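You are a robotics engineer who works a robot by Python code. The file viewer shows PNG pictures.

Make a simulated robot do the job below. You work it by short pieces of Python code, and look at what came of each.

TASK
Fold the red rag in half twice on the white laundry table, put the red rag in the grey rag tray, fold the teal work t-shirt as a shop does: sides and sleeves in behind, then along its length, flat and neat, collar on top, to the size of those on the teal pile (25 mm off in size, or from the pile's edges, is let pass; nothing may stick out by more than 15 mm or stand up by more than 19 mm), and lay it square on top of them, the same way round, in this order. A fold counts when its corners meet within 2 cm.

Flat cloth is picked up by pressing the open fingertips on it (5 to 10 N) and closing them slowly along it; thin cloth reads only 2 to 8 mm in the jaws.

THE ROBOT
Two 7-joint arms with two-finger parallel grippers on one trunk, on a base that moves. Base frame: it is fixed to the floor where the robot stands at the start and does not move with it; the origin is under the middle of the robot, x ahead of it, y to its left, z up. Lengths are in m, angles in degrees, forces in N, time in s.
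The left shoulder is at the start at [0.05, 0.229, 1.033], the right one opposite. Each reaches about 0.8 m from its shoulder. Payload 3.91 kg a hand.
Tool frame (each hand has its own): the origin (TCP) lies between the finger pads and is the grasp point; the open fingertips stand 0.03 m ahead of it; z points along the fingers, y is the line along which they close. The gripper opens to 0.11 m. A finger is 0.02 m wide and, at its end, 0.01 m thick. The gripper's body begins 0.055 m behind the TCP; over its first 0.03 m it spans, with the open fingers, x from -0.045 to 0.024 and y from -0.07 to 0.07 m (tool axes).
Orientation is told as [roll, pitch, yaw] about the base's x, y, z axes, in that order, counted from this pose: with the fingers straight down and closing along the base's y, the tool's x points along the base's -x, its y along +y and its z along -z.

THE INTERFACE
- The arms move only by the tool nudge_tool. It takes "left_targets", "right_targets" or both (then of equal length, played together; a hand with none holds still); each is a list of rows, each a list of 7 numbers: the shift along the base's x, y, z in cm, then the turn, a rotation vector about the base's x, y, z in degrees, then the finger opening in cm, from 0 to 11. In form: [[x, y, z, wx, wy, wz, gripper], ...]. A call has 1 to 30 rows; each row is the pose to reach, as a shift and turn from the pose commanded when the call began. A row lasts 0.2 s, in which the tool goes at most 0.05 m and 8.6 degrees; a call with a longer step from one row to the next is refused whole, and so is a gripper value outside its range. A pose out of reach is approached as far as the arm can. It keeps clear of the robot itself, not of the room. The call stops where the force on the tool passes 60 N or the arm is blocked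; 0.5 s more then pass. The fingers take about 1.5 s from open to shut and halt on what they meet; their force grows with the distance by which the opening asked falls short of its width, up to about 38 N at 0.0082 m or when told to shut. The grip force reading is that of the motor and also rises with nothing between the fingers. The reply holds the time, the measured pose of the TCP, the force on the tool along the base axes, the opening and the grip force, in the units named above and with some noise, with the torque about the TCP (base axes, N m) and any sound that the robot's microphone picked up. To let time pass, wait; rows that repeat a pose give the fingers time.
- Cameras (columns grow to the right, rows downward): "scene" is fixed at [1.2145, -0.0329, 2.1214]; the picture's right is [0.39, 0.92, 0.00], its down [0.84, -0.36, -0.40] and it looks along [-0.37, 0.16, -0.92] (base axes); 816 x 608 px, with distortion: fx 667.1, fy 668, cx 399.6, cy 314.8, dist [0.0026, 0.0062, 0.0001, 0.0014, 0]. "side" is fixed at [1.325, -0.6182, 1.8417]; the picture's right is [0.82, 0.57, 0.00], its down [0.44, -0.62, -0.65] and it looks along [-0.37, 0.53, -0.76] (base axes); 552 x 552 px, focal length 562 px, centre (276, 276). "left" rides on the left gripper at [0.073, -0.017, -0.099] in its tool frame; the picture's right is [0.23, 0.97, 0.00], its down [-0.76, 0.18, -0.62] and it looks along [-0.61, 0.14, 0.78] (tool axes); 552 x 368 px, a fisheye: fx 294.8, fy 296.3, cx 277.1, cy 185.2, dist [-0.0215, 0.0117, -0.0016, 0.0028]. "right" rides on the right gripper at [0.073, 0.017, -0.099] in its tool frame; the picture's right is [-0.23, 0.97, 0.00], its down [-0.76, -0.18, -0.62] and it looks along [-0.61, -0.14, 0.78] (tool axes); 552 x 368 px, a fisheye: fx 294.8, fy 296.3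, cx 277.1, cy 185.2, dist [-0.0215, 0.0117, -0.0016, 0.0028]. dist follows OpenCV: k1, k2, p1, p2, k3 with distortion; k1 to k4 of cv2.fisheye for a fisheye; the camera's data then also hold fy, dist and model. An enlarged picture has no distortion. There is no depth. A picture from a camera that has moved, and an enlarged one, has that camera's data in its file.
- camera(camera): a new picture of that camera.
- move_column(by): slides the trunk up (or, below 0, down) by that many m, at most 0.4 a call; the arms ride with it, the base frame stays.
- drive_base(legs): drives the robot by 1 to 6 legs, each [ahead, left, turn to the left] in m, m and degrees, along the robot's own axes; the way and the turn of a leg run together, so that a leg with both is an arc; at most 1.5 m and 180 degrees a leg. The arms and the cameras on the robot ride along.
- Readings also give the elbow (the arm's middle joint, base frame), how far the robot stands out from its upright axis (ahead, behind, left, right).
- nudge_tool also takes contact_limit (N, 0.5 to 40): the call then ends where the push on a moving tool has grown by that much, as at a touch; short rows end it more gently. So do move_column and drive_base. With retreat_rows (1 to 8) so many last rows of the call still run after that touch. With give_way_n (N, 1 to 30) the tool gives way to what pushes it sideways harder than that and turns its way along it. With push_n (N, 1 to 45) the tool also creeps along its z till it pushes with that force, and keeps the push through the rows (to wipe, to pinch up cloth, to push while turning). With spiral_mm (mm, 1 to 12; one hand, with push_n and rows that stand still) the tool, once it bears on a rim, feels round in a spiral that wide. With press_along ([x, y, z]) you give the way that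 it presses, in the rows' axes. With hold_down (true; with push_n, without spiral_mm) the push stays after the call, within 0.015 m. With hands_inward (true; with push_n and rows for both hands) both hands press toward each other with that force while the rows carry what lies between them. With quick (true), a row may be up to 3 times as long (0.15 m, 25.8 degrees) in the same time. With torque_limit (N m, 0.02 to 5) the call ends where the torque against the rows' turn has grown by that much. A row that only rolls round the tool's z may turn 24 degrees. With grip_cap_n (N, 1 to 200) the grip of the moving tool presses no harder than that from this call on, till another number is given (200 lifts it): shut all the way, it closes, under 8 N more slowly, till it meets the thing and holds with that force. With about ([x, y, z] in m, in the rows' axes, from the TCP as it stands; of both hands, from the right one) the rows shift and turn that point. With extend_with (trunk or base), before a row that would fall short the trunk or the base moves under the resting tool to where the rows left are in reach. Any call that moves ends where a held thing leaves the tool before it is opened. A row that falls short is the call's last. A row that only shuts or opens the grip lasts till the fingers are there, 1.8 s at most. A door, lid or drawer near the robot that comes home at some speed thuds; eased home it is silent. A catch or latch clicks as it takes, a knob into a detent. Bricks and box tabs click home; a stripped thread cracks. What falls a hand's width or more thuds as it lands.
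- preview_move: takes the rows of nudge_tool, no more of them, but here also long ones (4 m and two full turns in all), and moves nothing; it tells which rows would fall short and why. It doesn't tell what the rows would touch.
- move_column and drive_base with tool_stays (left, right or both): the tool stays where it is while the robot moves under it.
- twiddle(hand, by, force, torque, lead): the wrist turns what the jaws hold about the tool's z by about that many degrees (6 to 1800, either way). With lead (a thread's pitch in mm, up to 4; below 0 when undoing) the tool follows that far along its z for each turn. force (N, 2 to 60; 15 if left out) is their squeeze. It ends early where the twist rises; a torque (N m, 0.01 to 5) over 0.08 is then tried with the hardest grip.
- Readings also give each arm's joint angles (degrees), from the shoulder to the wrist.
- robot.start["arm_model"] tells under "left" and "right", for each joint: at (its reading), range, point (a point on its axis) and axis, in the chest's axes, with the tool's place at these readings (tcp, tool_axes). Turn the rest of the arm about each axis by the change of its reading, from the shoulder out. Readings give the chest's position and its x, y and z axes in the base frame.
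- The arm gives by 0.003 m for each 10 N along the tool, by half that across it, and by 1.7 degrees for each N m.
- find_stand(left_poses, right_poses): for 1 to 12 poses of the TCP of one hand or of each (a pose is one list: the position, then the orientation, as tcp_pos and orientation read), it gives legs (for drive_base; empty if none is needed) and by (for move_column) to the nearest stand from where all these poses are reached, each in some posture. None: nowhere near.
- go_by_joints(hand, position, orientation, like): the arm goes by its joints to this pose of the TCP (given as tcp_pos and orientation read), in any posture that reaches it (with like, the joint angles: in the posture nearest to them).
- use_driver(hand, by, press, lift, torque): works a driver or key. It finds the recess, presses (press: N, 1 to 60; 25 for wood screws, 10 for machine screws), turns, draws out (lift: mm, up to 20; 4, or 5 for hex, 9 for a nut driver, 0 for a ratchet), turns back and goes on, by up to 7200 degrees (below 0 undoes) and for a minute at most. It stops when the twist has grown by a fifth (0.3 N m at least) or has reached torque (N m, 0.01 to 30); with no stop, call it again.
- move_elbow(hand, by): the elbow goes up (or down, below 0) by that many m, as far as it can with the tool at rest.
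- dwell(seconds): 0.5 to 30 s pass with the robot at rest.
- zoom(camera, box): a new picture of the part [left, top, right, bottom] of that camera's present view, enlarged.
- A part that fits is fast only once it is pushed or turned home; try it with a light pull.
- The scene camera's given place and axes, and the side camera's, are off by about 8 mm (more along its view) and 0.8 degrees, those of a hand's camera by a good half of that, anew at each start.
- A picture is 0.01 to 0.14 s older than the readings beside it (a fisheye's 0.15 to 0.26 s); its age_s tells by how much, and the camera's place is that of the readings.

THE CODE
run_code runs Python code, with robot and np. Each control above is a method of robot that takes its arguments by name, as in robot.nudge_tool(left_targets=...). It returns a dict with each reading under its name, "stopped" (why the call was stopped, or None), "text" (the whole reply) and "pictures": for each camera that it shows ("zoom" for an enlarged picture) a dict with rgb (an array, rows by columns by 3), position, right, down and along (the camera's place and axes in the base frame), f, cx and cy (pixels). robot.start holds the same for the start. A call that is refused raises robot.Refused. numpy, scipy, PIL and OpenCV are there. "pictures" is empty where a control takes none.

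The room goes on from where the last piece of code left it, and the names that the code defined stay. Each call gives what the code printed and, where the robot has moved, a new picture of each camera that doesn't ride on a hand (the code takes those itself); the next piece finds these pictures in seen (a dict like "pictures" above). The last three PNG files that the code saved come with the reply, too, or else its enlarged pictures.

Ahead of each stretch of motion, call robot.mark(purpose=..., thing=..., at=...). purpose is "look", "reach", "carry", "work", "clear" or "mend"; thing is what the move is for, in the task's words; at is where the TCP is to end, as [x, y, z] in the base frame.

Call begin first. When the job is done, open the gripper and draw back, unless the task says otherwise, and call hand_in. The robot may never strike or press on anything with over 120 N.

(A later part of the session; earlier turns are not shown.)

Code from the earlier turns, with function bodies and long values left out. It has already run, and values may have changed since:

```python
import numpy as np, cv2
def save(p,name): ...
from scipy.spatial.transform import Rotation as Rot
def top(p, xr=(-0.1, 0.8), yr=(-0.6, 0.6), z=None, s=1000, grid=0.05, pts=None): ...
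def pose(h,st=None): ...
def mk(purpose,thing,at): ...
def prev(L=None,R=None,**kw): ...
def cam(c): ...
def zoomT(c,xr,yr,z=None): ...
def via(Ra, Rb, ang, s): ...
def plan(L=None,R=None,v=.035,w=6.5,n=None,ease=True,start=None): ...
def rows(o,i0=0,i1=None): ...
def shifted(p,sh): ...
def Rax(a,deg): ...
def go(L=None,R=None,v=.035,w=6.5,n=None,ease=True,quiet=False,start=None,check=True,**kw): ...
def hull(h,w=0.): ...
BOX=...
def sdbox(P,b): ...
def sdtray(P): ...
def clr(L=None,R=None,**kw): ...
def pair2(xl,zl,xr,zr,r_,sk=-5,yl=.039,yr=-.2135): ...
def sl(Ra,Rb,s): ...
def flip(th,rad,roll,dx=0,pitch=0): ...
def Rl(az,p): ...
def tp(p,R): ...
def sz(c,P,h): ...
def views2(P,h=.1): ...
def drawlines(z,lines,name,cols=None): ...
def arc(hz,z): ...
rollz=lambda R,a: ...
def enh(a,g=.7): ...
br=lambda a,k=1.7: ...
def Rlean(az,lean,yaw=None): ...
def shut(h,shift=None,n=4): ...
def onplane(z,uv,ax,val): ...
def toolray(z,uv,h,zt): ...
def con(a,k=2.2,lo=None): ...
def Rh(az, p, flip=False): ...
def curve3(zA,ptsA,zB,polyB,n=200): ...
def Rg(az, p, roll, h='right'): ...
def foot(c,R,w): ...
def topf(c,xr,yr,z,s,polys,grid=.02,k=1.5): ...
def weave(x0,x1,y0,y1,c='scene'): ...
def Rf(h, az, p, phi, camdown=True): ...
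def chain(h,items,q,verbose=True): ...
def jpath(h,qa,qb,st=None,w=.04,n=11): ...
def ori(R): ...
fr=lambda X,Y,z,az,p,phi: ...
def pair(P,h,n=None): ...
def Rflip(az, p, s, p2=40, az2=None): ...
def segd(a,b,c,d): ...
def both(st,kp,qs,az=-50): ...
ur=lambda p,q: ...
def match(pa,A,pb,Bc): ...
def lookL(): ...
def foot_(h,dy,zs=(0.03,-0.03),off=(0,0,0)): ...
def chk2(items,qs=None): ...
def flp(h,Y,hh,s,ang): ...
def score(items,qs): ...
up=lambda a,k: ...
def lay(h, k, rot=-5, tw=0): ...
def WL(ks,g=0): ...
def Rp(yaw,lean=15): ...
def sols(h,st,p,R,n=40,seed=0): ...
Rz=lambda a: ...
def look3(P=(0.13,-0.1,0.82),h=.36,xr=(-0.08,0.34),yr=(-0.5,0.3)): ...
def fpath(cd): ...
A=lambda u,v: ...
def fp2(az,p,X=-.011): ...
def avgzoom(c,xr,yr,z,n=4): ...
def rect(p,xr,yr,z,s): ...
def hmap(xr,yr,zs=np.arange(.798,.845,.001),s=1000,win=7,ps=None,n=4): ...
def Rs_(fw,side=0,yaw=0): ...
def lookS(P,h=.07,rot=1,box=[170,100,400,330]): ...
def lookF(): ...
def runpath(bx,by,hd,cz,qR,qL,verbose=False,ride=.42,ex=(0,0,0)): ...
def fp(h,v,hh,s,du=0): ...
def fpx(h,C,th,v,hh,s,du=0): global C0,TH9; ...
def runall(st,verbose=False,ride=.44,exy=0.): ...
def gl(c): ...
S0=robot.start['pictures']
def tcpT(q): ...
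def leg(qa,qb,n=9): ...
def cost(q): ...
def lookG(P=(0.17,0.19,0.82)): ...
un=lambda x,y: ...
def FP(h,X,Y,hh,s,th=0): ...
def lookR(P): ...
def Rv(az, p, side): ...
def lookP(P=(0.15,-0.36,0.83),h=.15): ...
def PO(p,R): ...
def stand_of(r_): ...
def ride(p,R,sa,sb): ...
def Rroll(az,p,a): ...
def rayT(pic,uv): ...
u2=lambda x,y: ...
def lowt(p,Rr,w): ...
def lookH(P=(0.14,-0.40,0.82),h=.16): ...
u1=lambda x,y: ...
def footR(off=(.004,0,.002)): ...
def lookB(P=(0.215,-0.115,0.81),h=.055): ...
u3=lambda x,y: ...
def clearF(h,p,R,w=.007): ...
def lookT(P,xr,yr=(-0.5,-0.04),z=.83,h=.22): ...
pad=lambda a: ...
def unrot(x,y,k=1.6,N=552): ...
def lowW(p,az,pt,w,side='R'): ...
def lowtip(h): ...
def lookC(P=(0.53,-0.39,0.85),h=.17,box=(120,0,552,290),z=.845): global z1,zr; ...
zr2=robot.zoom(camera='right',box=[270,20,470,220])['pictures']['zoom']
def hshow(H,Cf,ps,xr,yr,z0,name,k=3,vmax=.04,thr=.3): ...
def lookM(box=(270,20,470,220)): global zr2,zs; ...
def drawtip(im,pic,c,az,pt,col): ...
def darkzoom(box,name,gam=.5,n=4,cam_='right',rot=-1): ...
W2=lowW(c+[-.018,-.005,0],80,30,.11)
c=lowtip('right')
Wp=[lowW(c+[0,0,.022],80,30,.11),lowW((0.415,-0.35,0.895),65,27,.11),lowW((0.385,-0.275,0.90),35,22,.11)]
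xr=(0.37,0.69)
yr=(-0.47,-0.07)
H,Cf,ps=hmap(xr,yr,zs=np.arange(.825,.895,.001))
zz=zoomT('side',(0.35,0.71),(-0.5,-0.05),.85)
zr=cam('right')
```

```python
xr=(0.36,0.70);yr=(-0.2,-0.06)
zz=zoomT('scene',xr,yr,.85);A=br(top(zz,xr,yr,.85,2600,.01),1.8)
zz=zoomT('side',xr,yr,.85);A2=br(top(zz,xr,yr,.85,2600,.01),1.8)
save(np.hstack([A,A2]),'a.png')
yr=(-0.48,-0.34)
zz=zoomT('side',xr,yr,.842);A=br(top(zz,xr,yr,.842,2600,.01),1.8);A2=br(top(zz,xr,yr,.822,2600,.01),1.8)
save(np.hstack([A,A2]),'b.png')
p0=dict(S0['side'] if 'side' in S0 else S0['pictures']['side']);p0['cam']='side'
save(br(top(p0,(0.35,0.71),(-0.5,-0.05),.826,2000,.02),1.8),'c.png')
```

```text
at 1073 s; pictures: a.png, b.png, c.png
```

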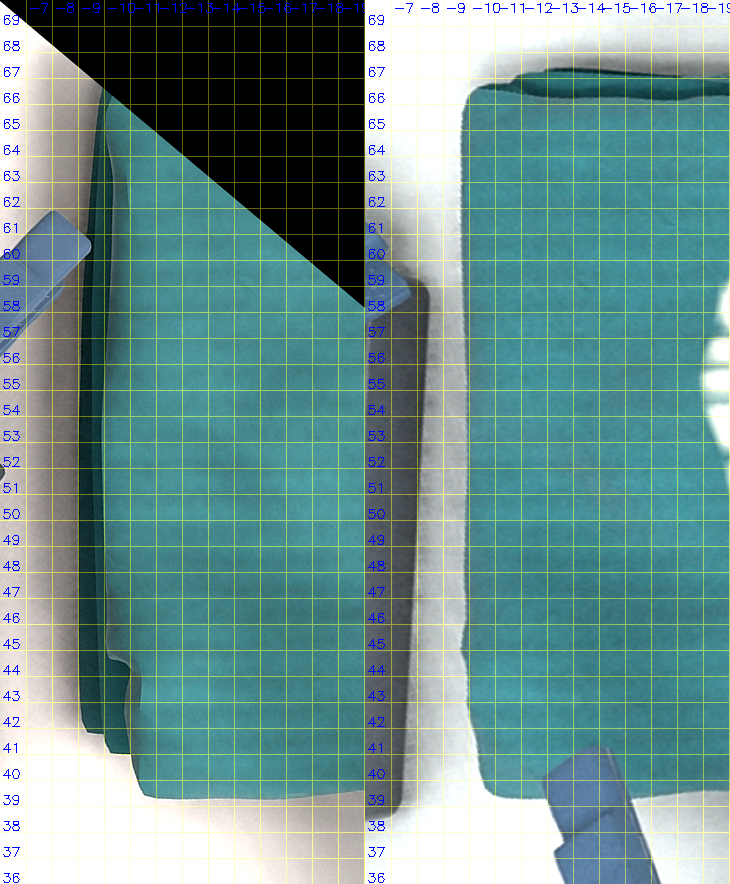

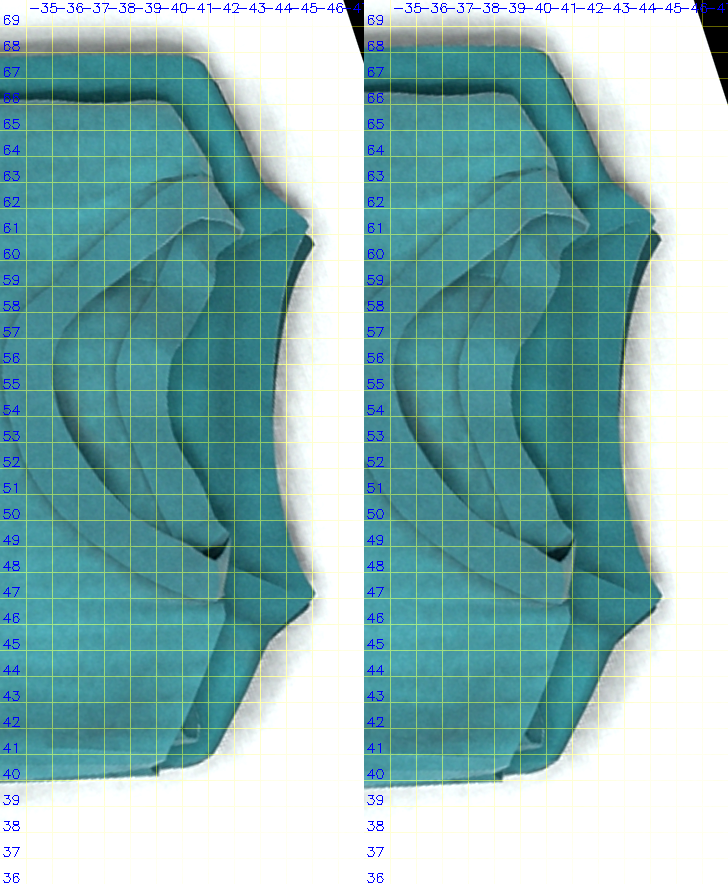

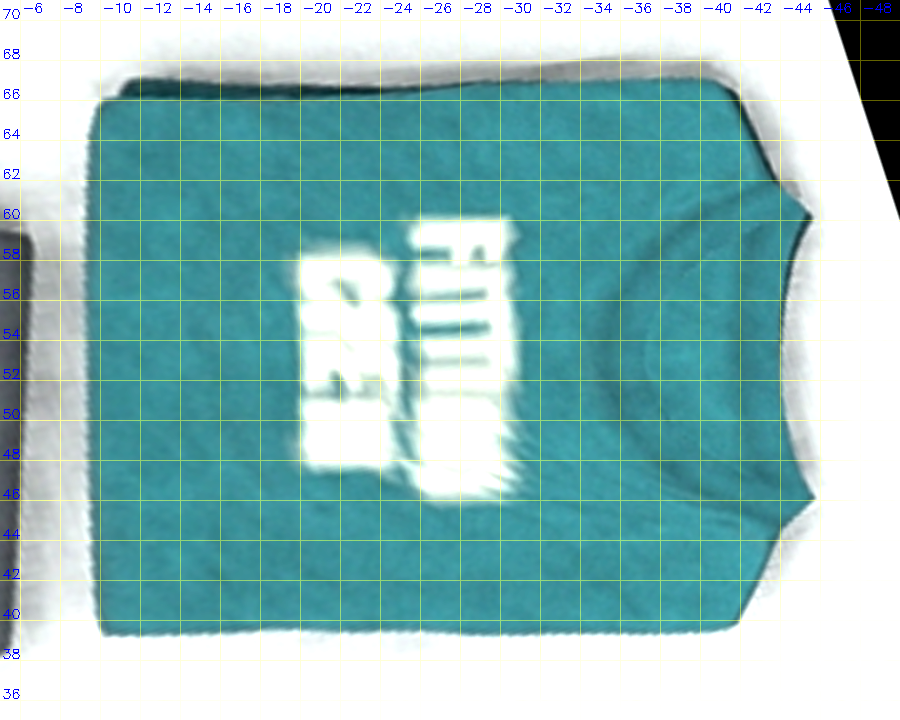

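```python
P0=S0 if 'side' in S0 else S0['pictures']
s0=dict(P0['scene']);s0['cam']='scene';s1=cam('scene');d1=cam('side')
xr=(0.36,0.70);yr=(-0.22,-0.04)
save(np.hstack([br(top(s0,xr,yr,.822,2600,.01),1.8),br(top(s1,xr,yr,.822,2600,.01),1.8)]),'a.png')
yr=(-0.48,-0.32)
save(np.hstack([br(top(p0,xr,yr,.822,2600,.01),1.8),br(top(d1,xr,yr,.822,2600,.01),1.8)]),'b.png')
zr=robot.zoom(camera='right',box=[330,0,552,222])['pictures']['zoom'];zr['cam']='right';save(up(br(np.rot90(zr['rgb'],-1),2.4),1.6),'c.png')
```

```text
at 1073 s; pictures: a.png, b.png, c.png
```

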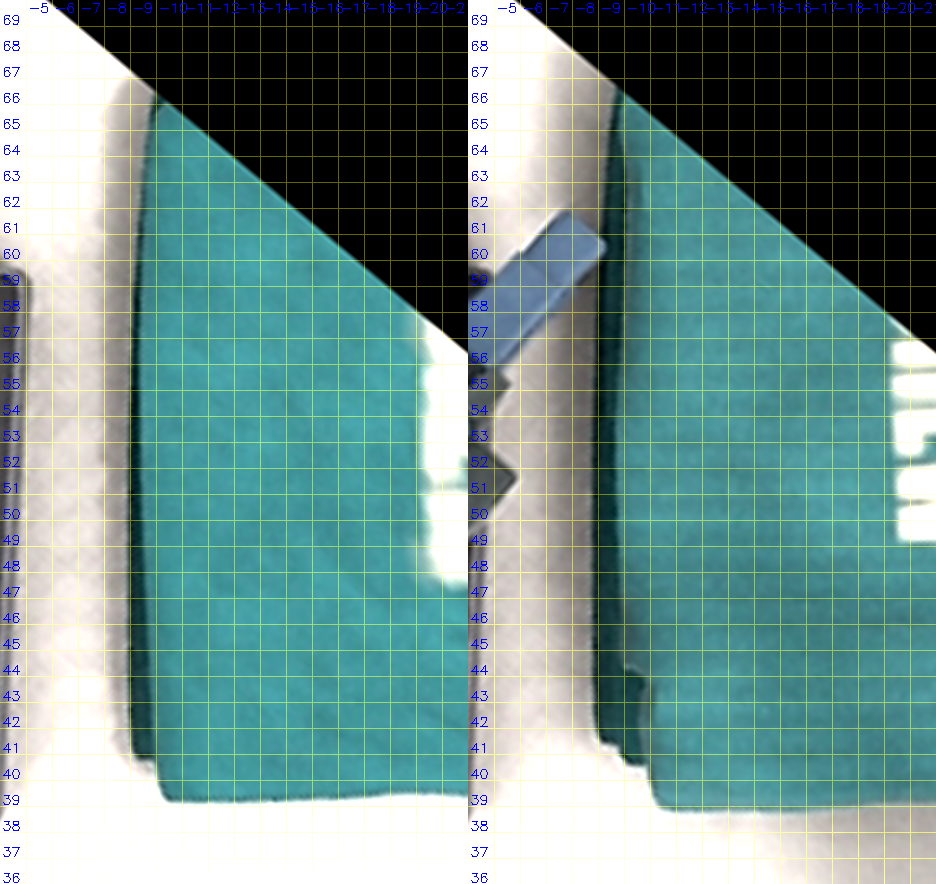

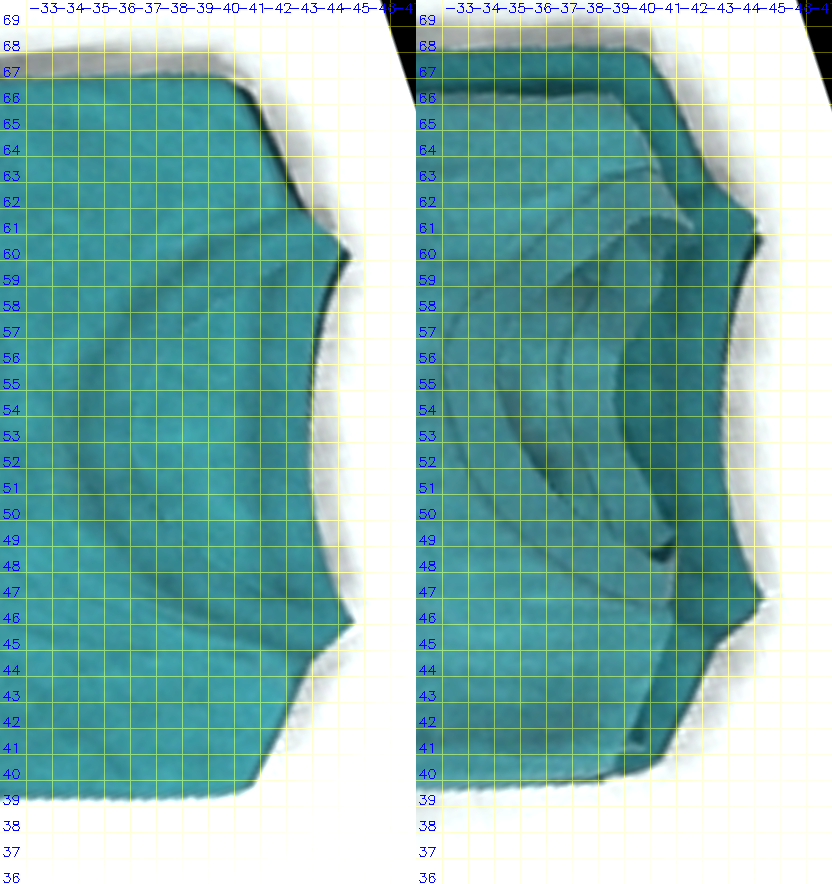

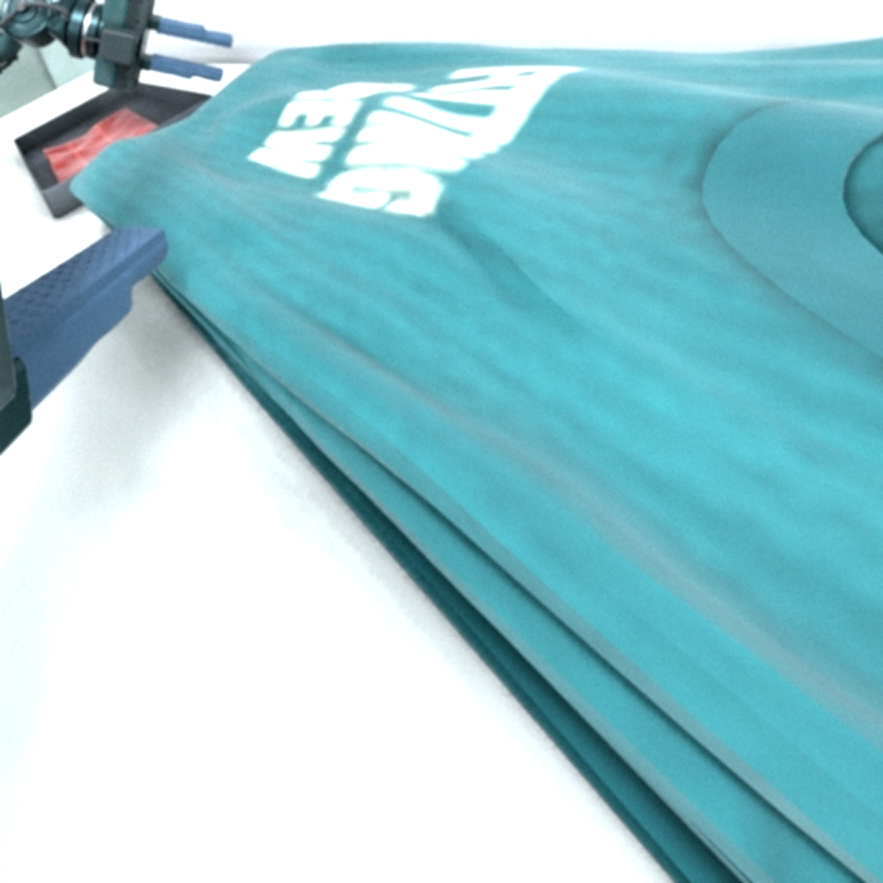

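```python
BOX['pile']=((0.405,0.682),(-0.457,-0.096),(0.79,0.838))
pR=np.array([0.634,-0.380,0.0]);pL=np.array([0.447,-0.385,0.0])
Rw=[lowW((0.50,-0.32,0.905),35,26,.11),lowW(pR+[-.01,.003,.895],34,30,.10),lowW(pR+[0,0,.88],34,30,.10),lowW(pR+[0,0,.875],34,30,.10)]
Lw=[lowW((0.575,-0.11,0.90),-42,35,.04,'L'),lowW((0.51,-0.22,0.91),-38,39,.06,'L'),lowW(pL+[0,.02,.89],-32,42,.06,'L'),lowW(pL+[0,0,.872],-32,42,.06,'L')]
clr(L=Lw,R=Rw);prev(L=Lw,R=Rw)
o=plan(Lw,Rw);d=[]
for a,b in zip(o['left'],o['right']):
    Q=[]
    for h,k in (('left',a),('right',b)):
        Rm=Rot.from_rotvec(k[3:6]).as_matrix()@pose(h)[1];Q.append(np.vstack(hull(h,k[6]))@Rm.T+k[:3])
    d.append(np.linalg.norm(Q[0][:,None]-Q[1][None],axis=2).min())
print(np.round(d,3))
prev(L=Lw+[lowW(pL+[0,0,.845],-32,42,.06,'L'),lowW(pL+[0.002,-.025,.845],-32,42,.06,'L')],R=Rw+[lowW(pR+[0,0,.845],34,30,.10),lowW(pR+[0.012,-.025,.845],34,30,.10)])
```

```text
clear {'left': {'body-tray': 0.028, 'fing-pile': 0.019, 'fing-tray': 0.029}, 'right': {'fing-pile': 0.037}}
15 rows; right hand would fall short: row 13 (row 13: the arm is stretched; short by 0.003 m and 0.0 degrees; the last pose is in reach with the trunk moved by 0.05 m; with extend_with the robot looks for a place from which the rows are in reach)
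[0.195 0.189 0.176 0.159 0.147 0.144 0.14  0.136 0.123 0.099 0.078 0.063 0.046 0.035 0.025 0.021]
17 rows; right hand would fall short: row 13, 16, 17 (row 13: the arm is stretched; short by 0.004 m and 0.0 degrees; no clear posture reaches the last pose from here; it does with the base 0.1 m ahead and 0.0 to the left; with extend_with the robot looks for a place from which the rows are in reach)
at 1073 s; pictures: scene, side
```

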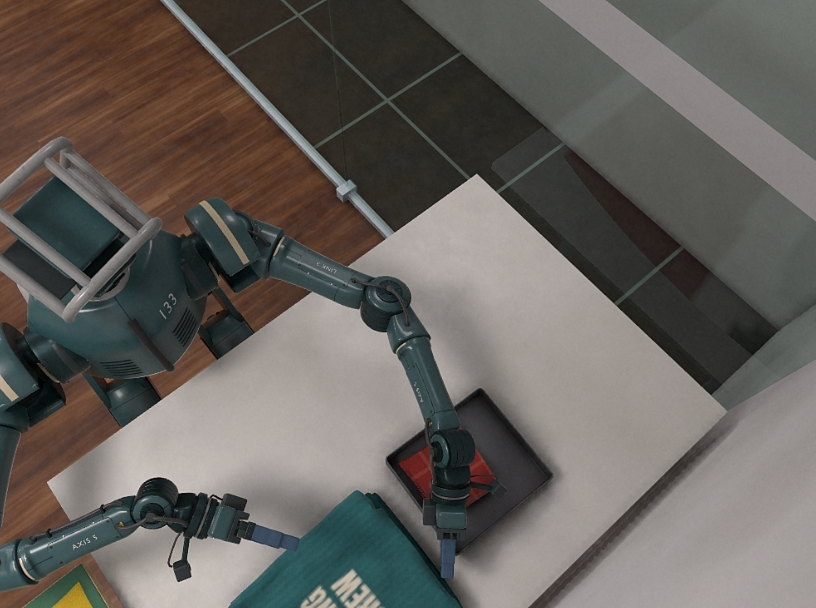

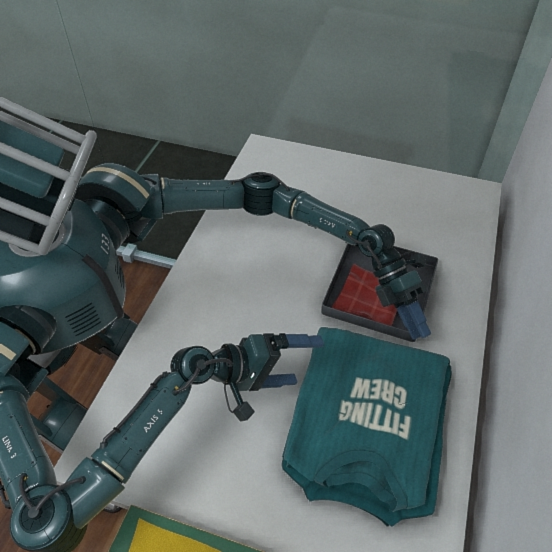

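```python
pL=np.array([0.445,-0.388,0.0])
Rw=[lowW(pL+[-.01,.03,.89],35,27,.11),lowW(pL+[0,0,.866],35,29,.11)]
mk('reach','teal work t-shirt',lowW(pL+[0,0,.847],35,29,.11)[0])
r=go(R=Rw,v=.025,w=4,quiet=True)
r=go(R=[lowW(pL+[0,0,.842],35,29,.11)],v=.004,contact_limit=3)
c=lowtip('right');print(c)
if r['stopped'] and c[2]<.853:
    W2=lowW(c+[.001,-.014,0],35,29,.11)
    mk('work','teal work t-shirt',W2[0])
    r=go(R=[W2],v=.003,push_n=4,press_along=[0,0,-1],hold_down=True)
def lookA(box=(200,0,500,300),z=.85):
    global zz,zr2
    xr=(0.35,0.71);yr=(-0.5,-0.05)
    zz=zoomT('side',xr,yr,z);save(br(top(zz,xr,yr,z,2200,.02),1.8),'b.png')
    xr=(0.36,0.70);yr=(-0.2,-0.06)
    z_=zoomT('scene',xr,yr,z);A=br(top(z_,xr,yr,z,2600,.01),1.8)
    zr2=robot.zoom(camera='right',box=list(box))['pictures']['zoom'];zr2['cam']='right'
    A2=up(br(np.rot90(zr2['rgb'],-1),2.4),1.6);n=min(len(A),len(A2));save(np.hstack([A[:n],A2[:n]]),'a.png')
print(lowtip('right'));lookA()
```

```text
t 1076.8 stopped stopped in row 7 (right hand): the force on the tool changed by as much as was asked; the commanded pose now lies on the row's line, as far along as the tool got robot [-0.151 -0.245 -2.65   1.001]
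  left [ 0.5856 -0.0713  0.8902] z [ 0.62 -0.56 -0.55] y [ 0.41 -0.36  0.84] w 0.0264 F [-0.2 -0.2  0.1] gf 0.1 elb [0.18 0.13 0.97] [ 82  34 -73  54 -77  44  60]
  right [ 0.4489 -0.3847  0.9179] z [ 0.72  0.5  -0.48] y [-0.4  -0.28 -0.88] w 0.1096 F [-0.4 -1.1  1.1] gf 0.1 elb [ 0.11 -0.7   1.01] [ 92  47 -91 100  66 -32 -60]
[ 0.4448 -0.3876  0.8467]
t 1078.4 stopped None robot [-0.151 -0.245 -2.65   1.001]
  left [ 0.5856 -0.0712  0.8903] z [ 0.62 -0.56 -0.55] y [ 0.41 -0.36  0.84] w 0.0264 F [0.  0.  0.3] gf 0.1 elb [0.18 0.13 0.97] [ 82  34 -73  54 -77  44  60]
  right [ 0.4504 -0.3978  0.9159] z [ 0.72  0.51 -0.48] y [-0.39 -0.27 -0.88] w 0.1092 F [0.1 0.8 2.8] gf 0.0 elb [ 0.1  -0.7   1.01] [ 92  48 -91  99  69 -31 -64]
[ 0.4464 -0.4003  0.8448]
at 1078 s; pictures: scene, side, b.png, a.png
```

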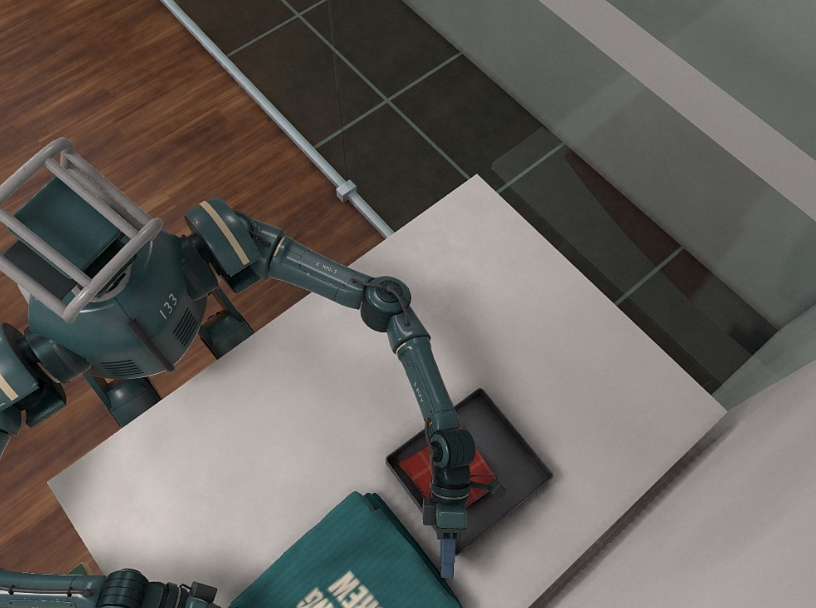

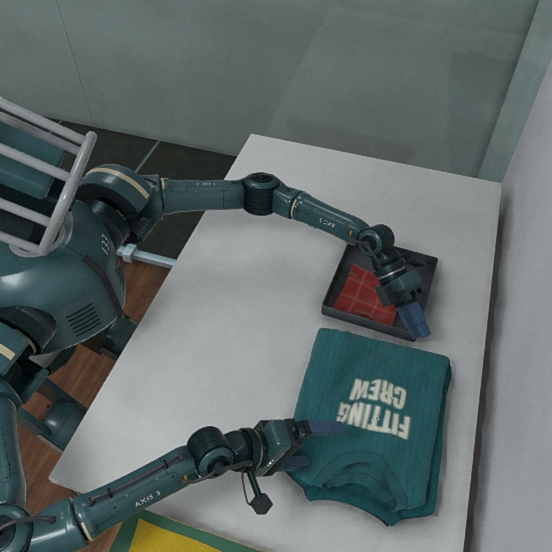

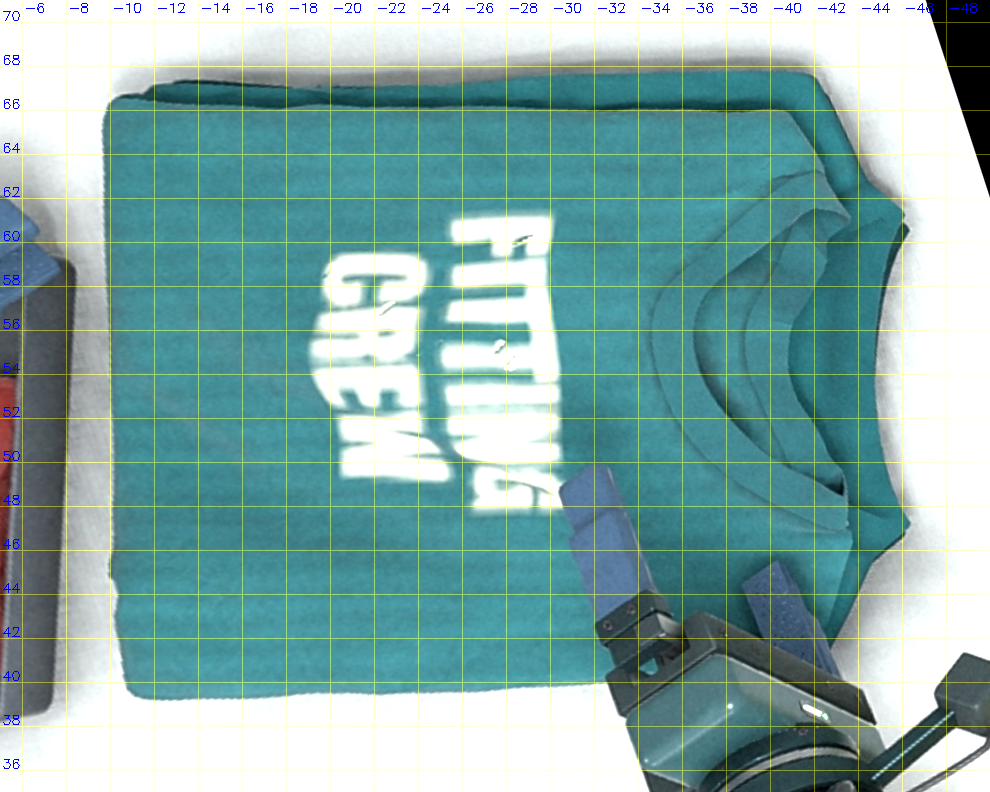

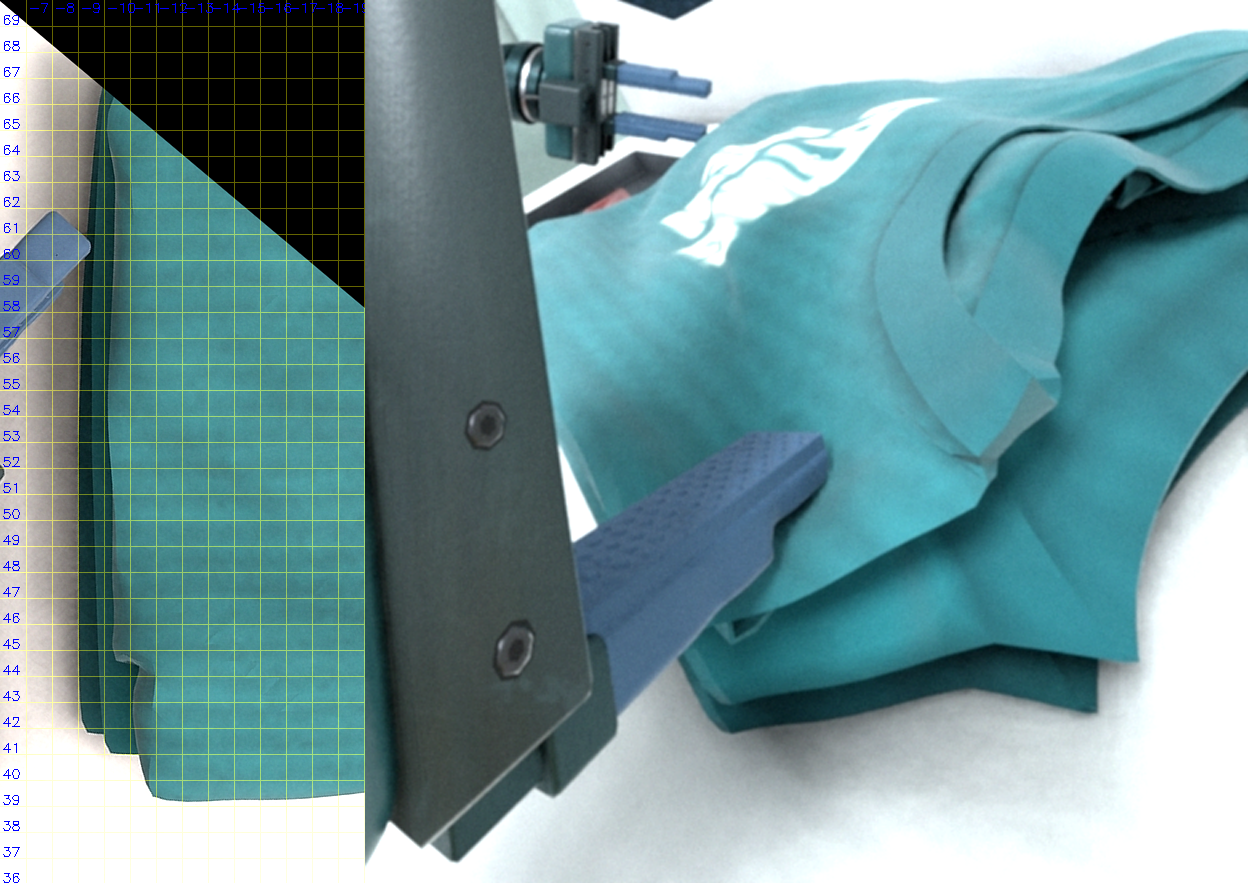

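```python
c=lowtip('right');W2=lowW(c+[.001,-.011,0],35,29,.11)
mk('work','teal work t-shirt',W2[0])
r=go(R=[W2],v=.003,push_n=5.5,press_along=[0,0,-1],hold_down=True)
c=lowtip('right');print(c)
pR=np.array([0.632,-0.380,0.0])
Rw=[lowW(c+[0,0,.025],35,29,.11),lowW((0.50,-0.40,0.895),31,28,.10),lowW(pR+[-.025,-.005,.893],22,27,.09),lowW(pR+[0,0,.872],20,27,.09)]
prev(R=Rw+[lowW(pR+[0,0,.845],20,27,.09),lowW(pR+[0.014,-.025,.845],20,27,.09)])
lookA()
```

```text
t 1079.7 stopped None robot [-0.151 -0.245 -2.65   1.001]
  left [ 0.5855 -0.0712  0.8904] z [ 0.62 -0.56 -0.55] y [ 0.41 -0.36  0.84] w 0.0264 F [-0.2 -0.2  0.2] gf 0.2 elb [0.18 0.13 0.97] [ 82  34 -73  54 -77  44  60]
  right [ 0.4515 -0.4064  0.9148] z [ 0.72  0.5  -0.48] y [-0.4  -0.28 -0.87] w 0.1092 F [-0.4  2.2  4.2] gf 0.0 elb [ 0.1  -0.71  1.01] [ 92  49 -92  99  70 -31 -66]
[ 0.4474 -0.4094  0.8438]
9 rows; every row is in reach
at 1080 s; pictures: scene, side, b.png, a.png
```

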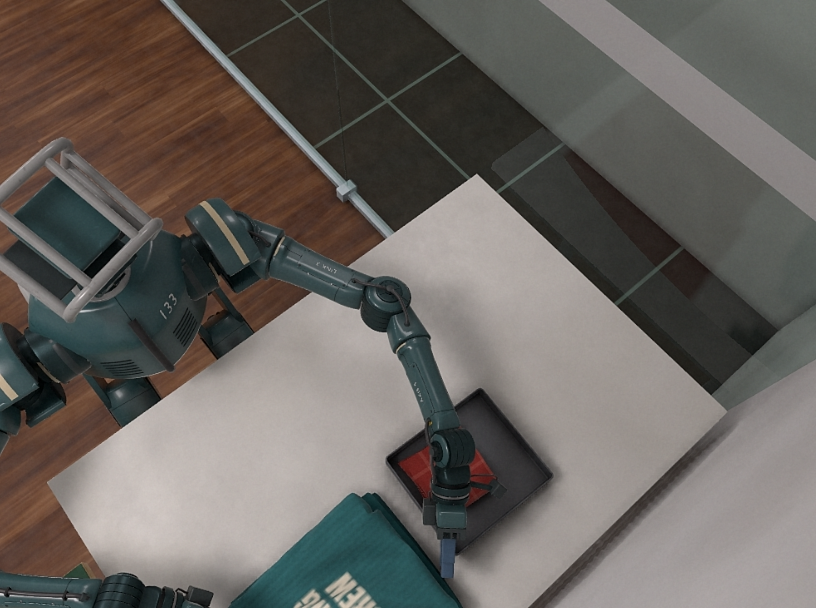

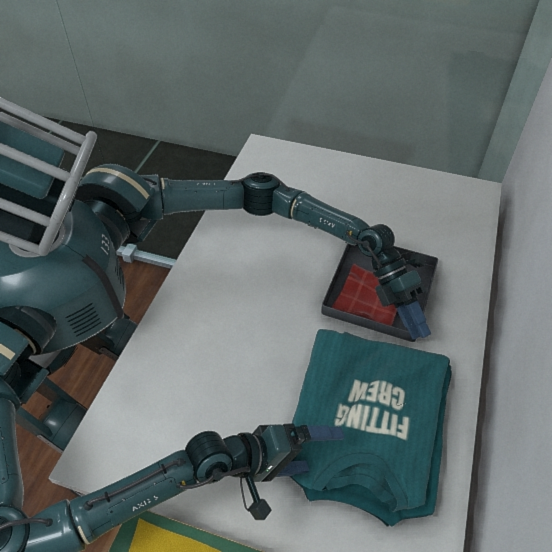

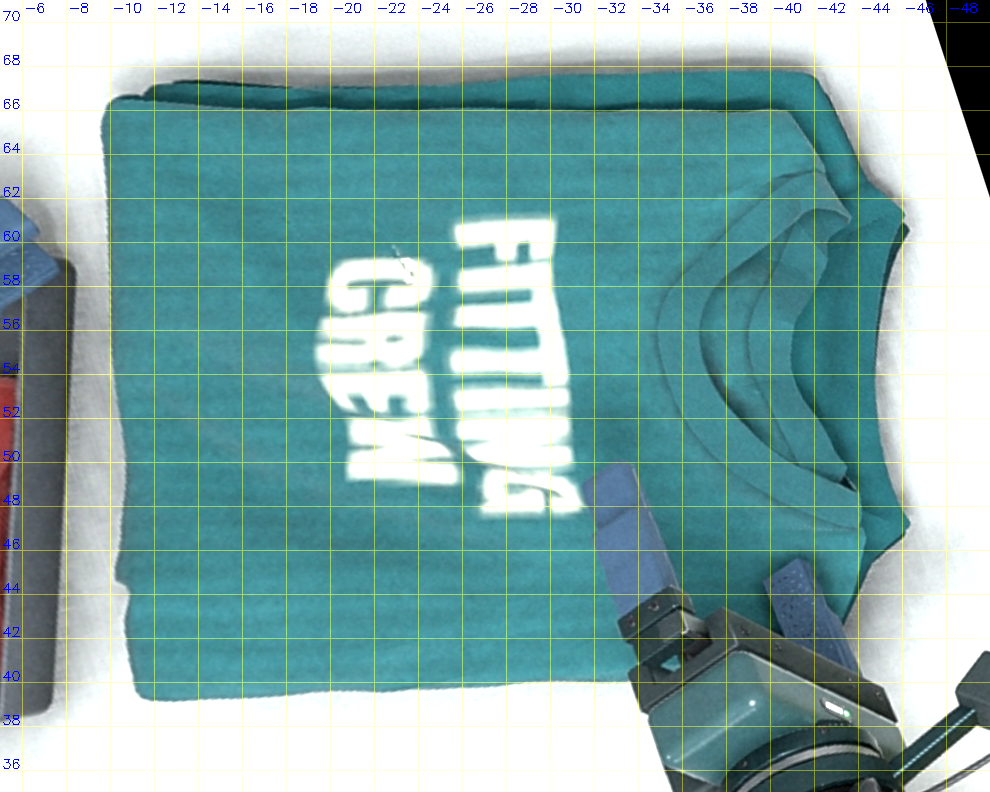

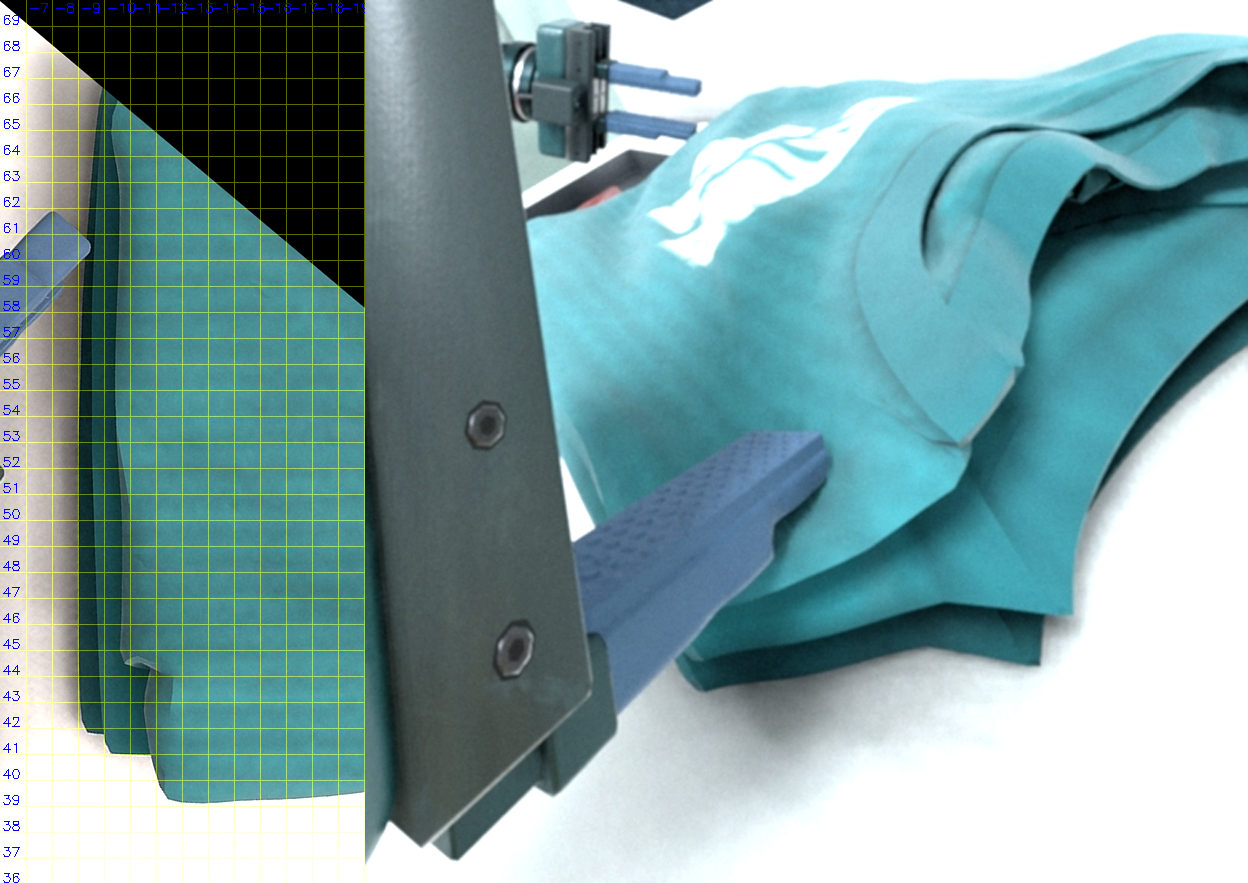

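```python
mk('reach','teal work t-shirt',lowW(pR+[0,0,.847],20,27,.09)[0])
r=go(R=Rw,v=.025,w=4,quiet=True)
r=go(R=[lowW(pR+[0,0,.842],20,27,.09)],v=.004,contact_limit=3)
c=lowtip('right');print(c)
if r['stopped'] and c[2]<.853:
    W2=lowW(c+[.009,-.015,0],20,27,.09)
    mk('work','teal work t-shirt',W2[0])
    r=go(R=[W2],v=.003,push_n=5,press_along=[0,0,-1],hold_down=True)
print(lowtip('right'));lookA()
```

```text
t 1085.1 stopped stopped in row 8 (right hand): the force on the tool changed by as much as was asked; the commanded pose now lies on the row's line, as far along as the tool got robot [-0.151 -0.245 -2.65   1.001]
  left [ 0.5856 -0.0713  0.8902] z [ 0.62 -0.56 -0.55] y [ 0.41 -0.36  0.84] w 0.0264 F [0.  0.1 0.1] gf 0.1 elb [0.18 0.13 0.97] [ 82  34 -73  54 -77  44  60]
  right [ 0.6297 -0.3808  0.9079] z [ 0.84  0.3  -0.46] y [-0.43 -0.16 -0.89] w 0.0901 F [ 0.2 -1.4  1.3] gf 0.0 elb [ 0.19 -0.55  0.99] [ 88  14 -88  42  77 -28 -78]
[ 0.6313 -0.3806  0.8452]
t 1087.0 stopped None robot [-0.151 -0.245 -2.65   1.001]
  left [ 0.5853 -0.0711  0.8906] z [ 0.62 -0.56 -0.55] y [ 0.41 -0.36  0.84] w 0.0264 F [0.  0.  0.2] gf 0.0 elb [0.18 0.13 0.97] [ 82  34 -73  54 -77  44  60]
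  right [ 0.6378 -0.393   0.9056] z [ 0.84  0.31 -0.45] y [-0.43 -0.15 -0.89] w 0.0898 F [-1.2  1.3  4.2] gf 0.1 elb [ 0.19 -0.54  0.99] [ 87  13 -84  37  83 -28 -89]
[ 0.6395 -0.3918  0.8431]
at 1087 s; pictures: scene, side, b.png, a.png
```

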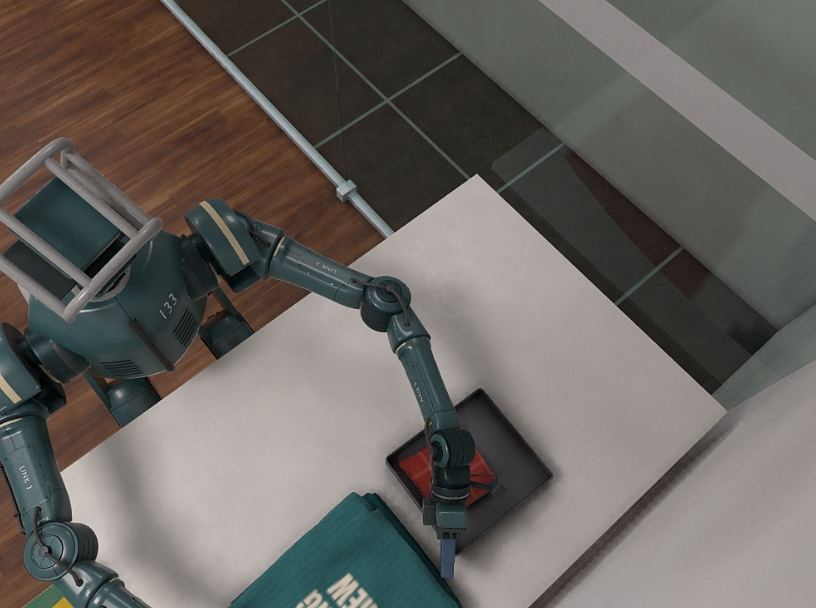

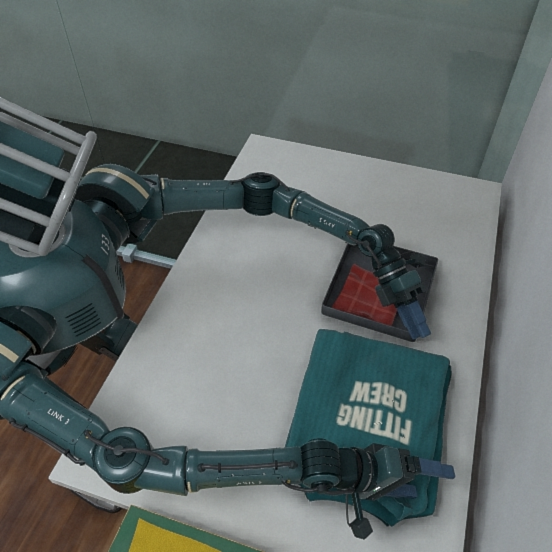

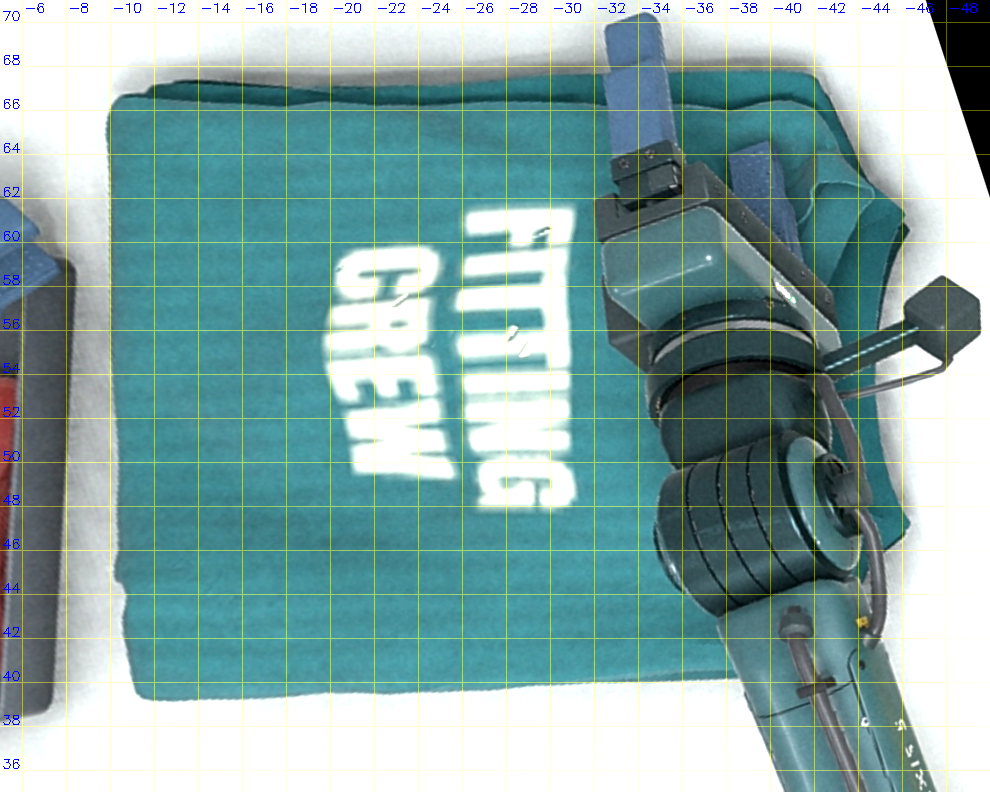

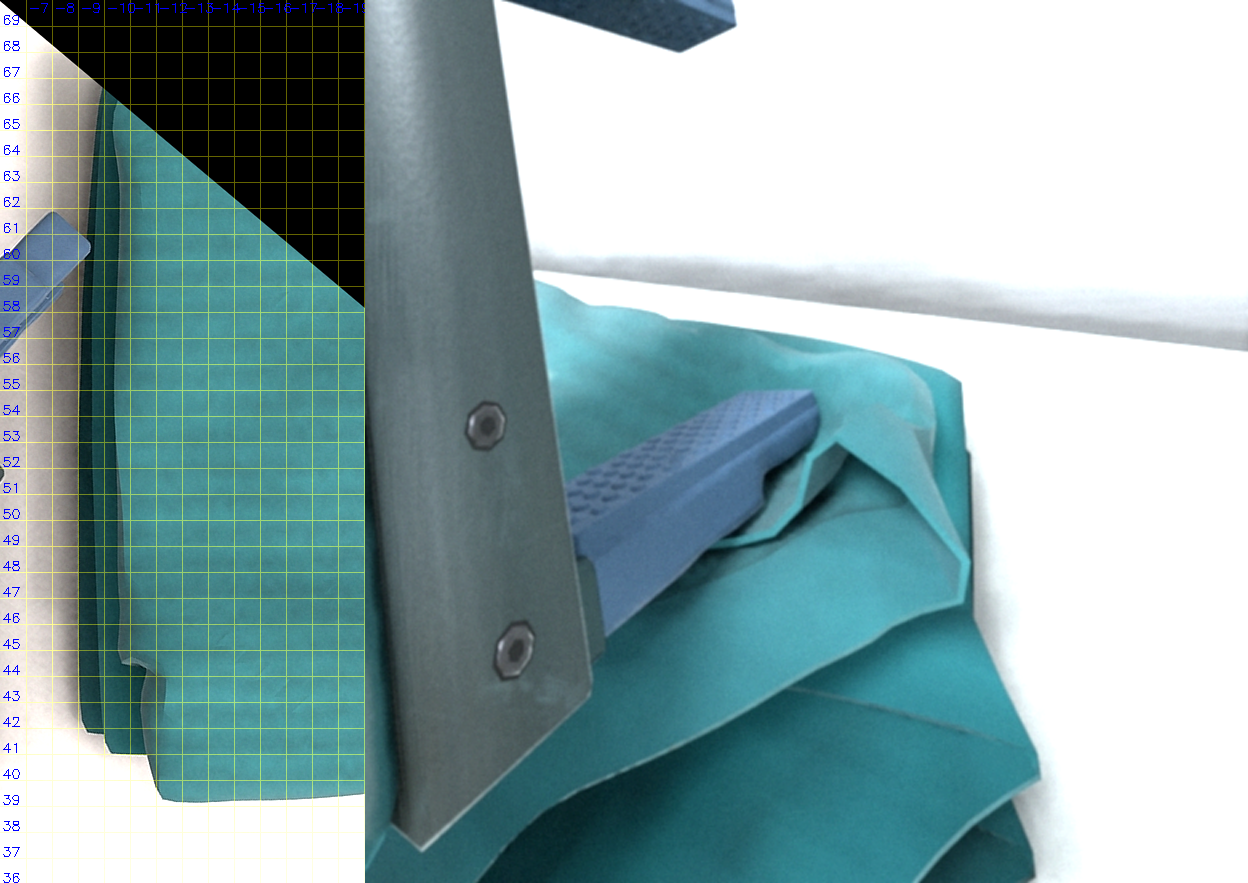

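```python
c=lowtip('right');W2=lowW(c+[.005,-.008,0],20,27,.09)
mk('work','teal work t-shirt',W2[0])
r=go(R=[W2],v=.003,push_n=5,press_along=[0,0,-1],hold_down=True)
c=lowtip('right');print(c)
Rw=[lowW(c+[-.002,0,.028],20,27,.09),lowW((0.60,-0.385,0.905),20,26,.09),lowW((0.48,-0.33,0.91),22,23,.10),lowW((0.385,-0.26,0.90),25,20,.11)]
mk('clear','teal work t-shirt',Rw[-1][0])
r=go(R=Rw,v=.03,w=5)
xr=(0.37,0.69);yr=(-0.47,-0.07)
H,Cf,ps=hmap(xr,yr,zs=np.arange(.825,.895,.001));hshow(H,Cf,ps,xr,yr,.838,'c.png',vmax=.05,k=3)
lookA((300,0,552,252))
```

```text
t 1088.1 stopped None robot [-0.151 -0.245 -2.65   1.001]
  left [ 0.5849 -0.071   0.8906] z [ 0.62 -0.56 -0.55] y [ 0.41 -0.36  0.84] w 0.0264 F [-0.1 -0.1  0.2] gf 0.0 elb [0.18 0.13 0.97] [ 82  34 -73  54 -77  44  60]
  right [ 0.6427 -0.4009  0.9048] z [ 0.84  0.31 -0.45] y [-0.43 -0.15 -0.89] w 0.0898 F [-1.9  1.3  4.6] gf 0.1 elb [ 0.19 -0.54  0.99] [ 87  12 -82  33  85 -28 -93]
[ 0.6445 -0.3999  0.8423]
t 1091.3 stopped None robot [-0.151 -0.245 -2.65   1.001]
  left [ 0.5859 -0.0715  0.8899] z [ 0.62 -0.56 -0.55] y [ 0.41 -0.36  0.84] w 0.0264 F [-0.3  0.1  0.2] gf 0.1 elb [0.18 0.13 0.97] [ 82  34 -73  54 -77  44  60]
  right [ 0.381  -0.2654  0.9678] z [ 0.85  0.39 -0.35] y [-0.31 -0.15 -0.94] w 0.1099 F [-0.3 -1.2 -0.5] gf 0.1 elb [ 0.16 -0.63  1.01] [ 92  31 -86 116  30 -61 -17]
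at 1091 s; pictures: scene, side, c.png, b.png, a.png
```

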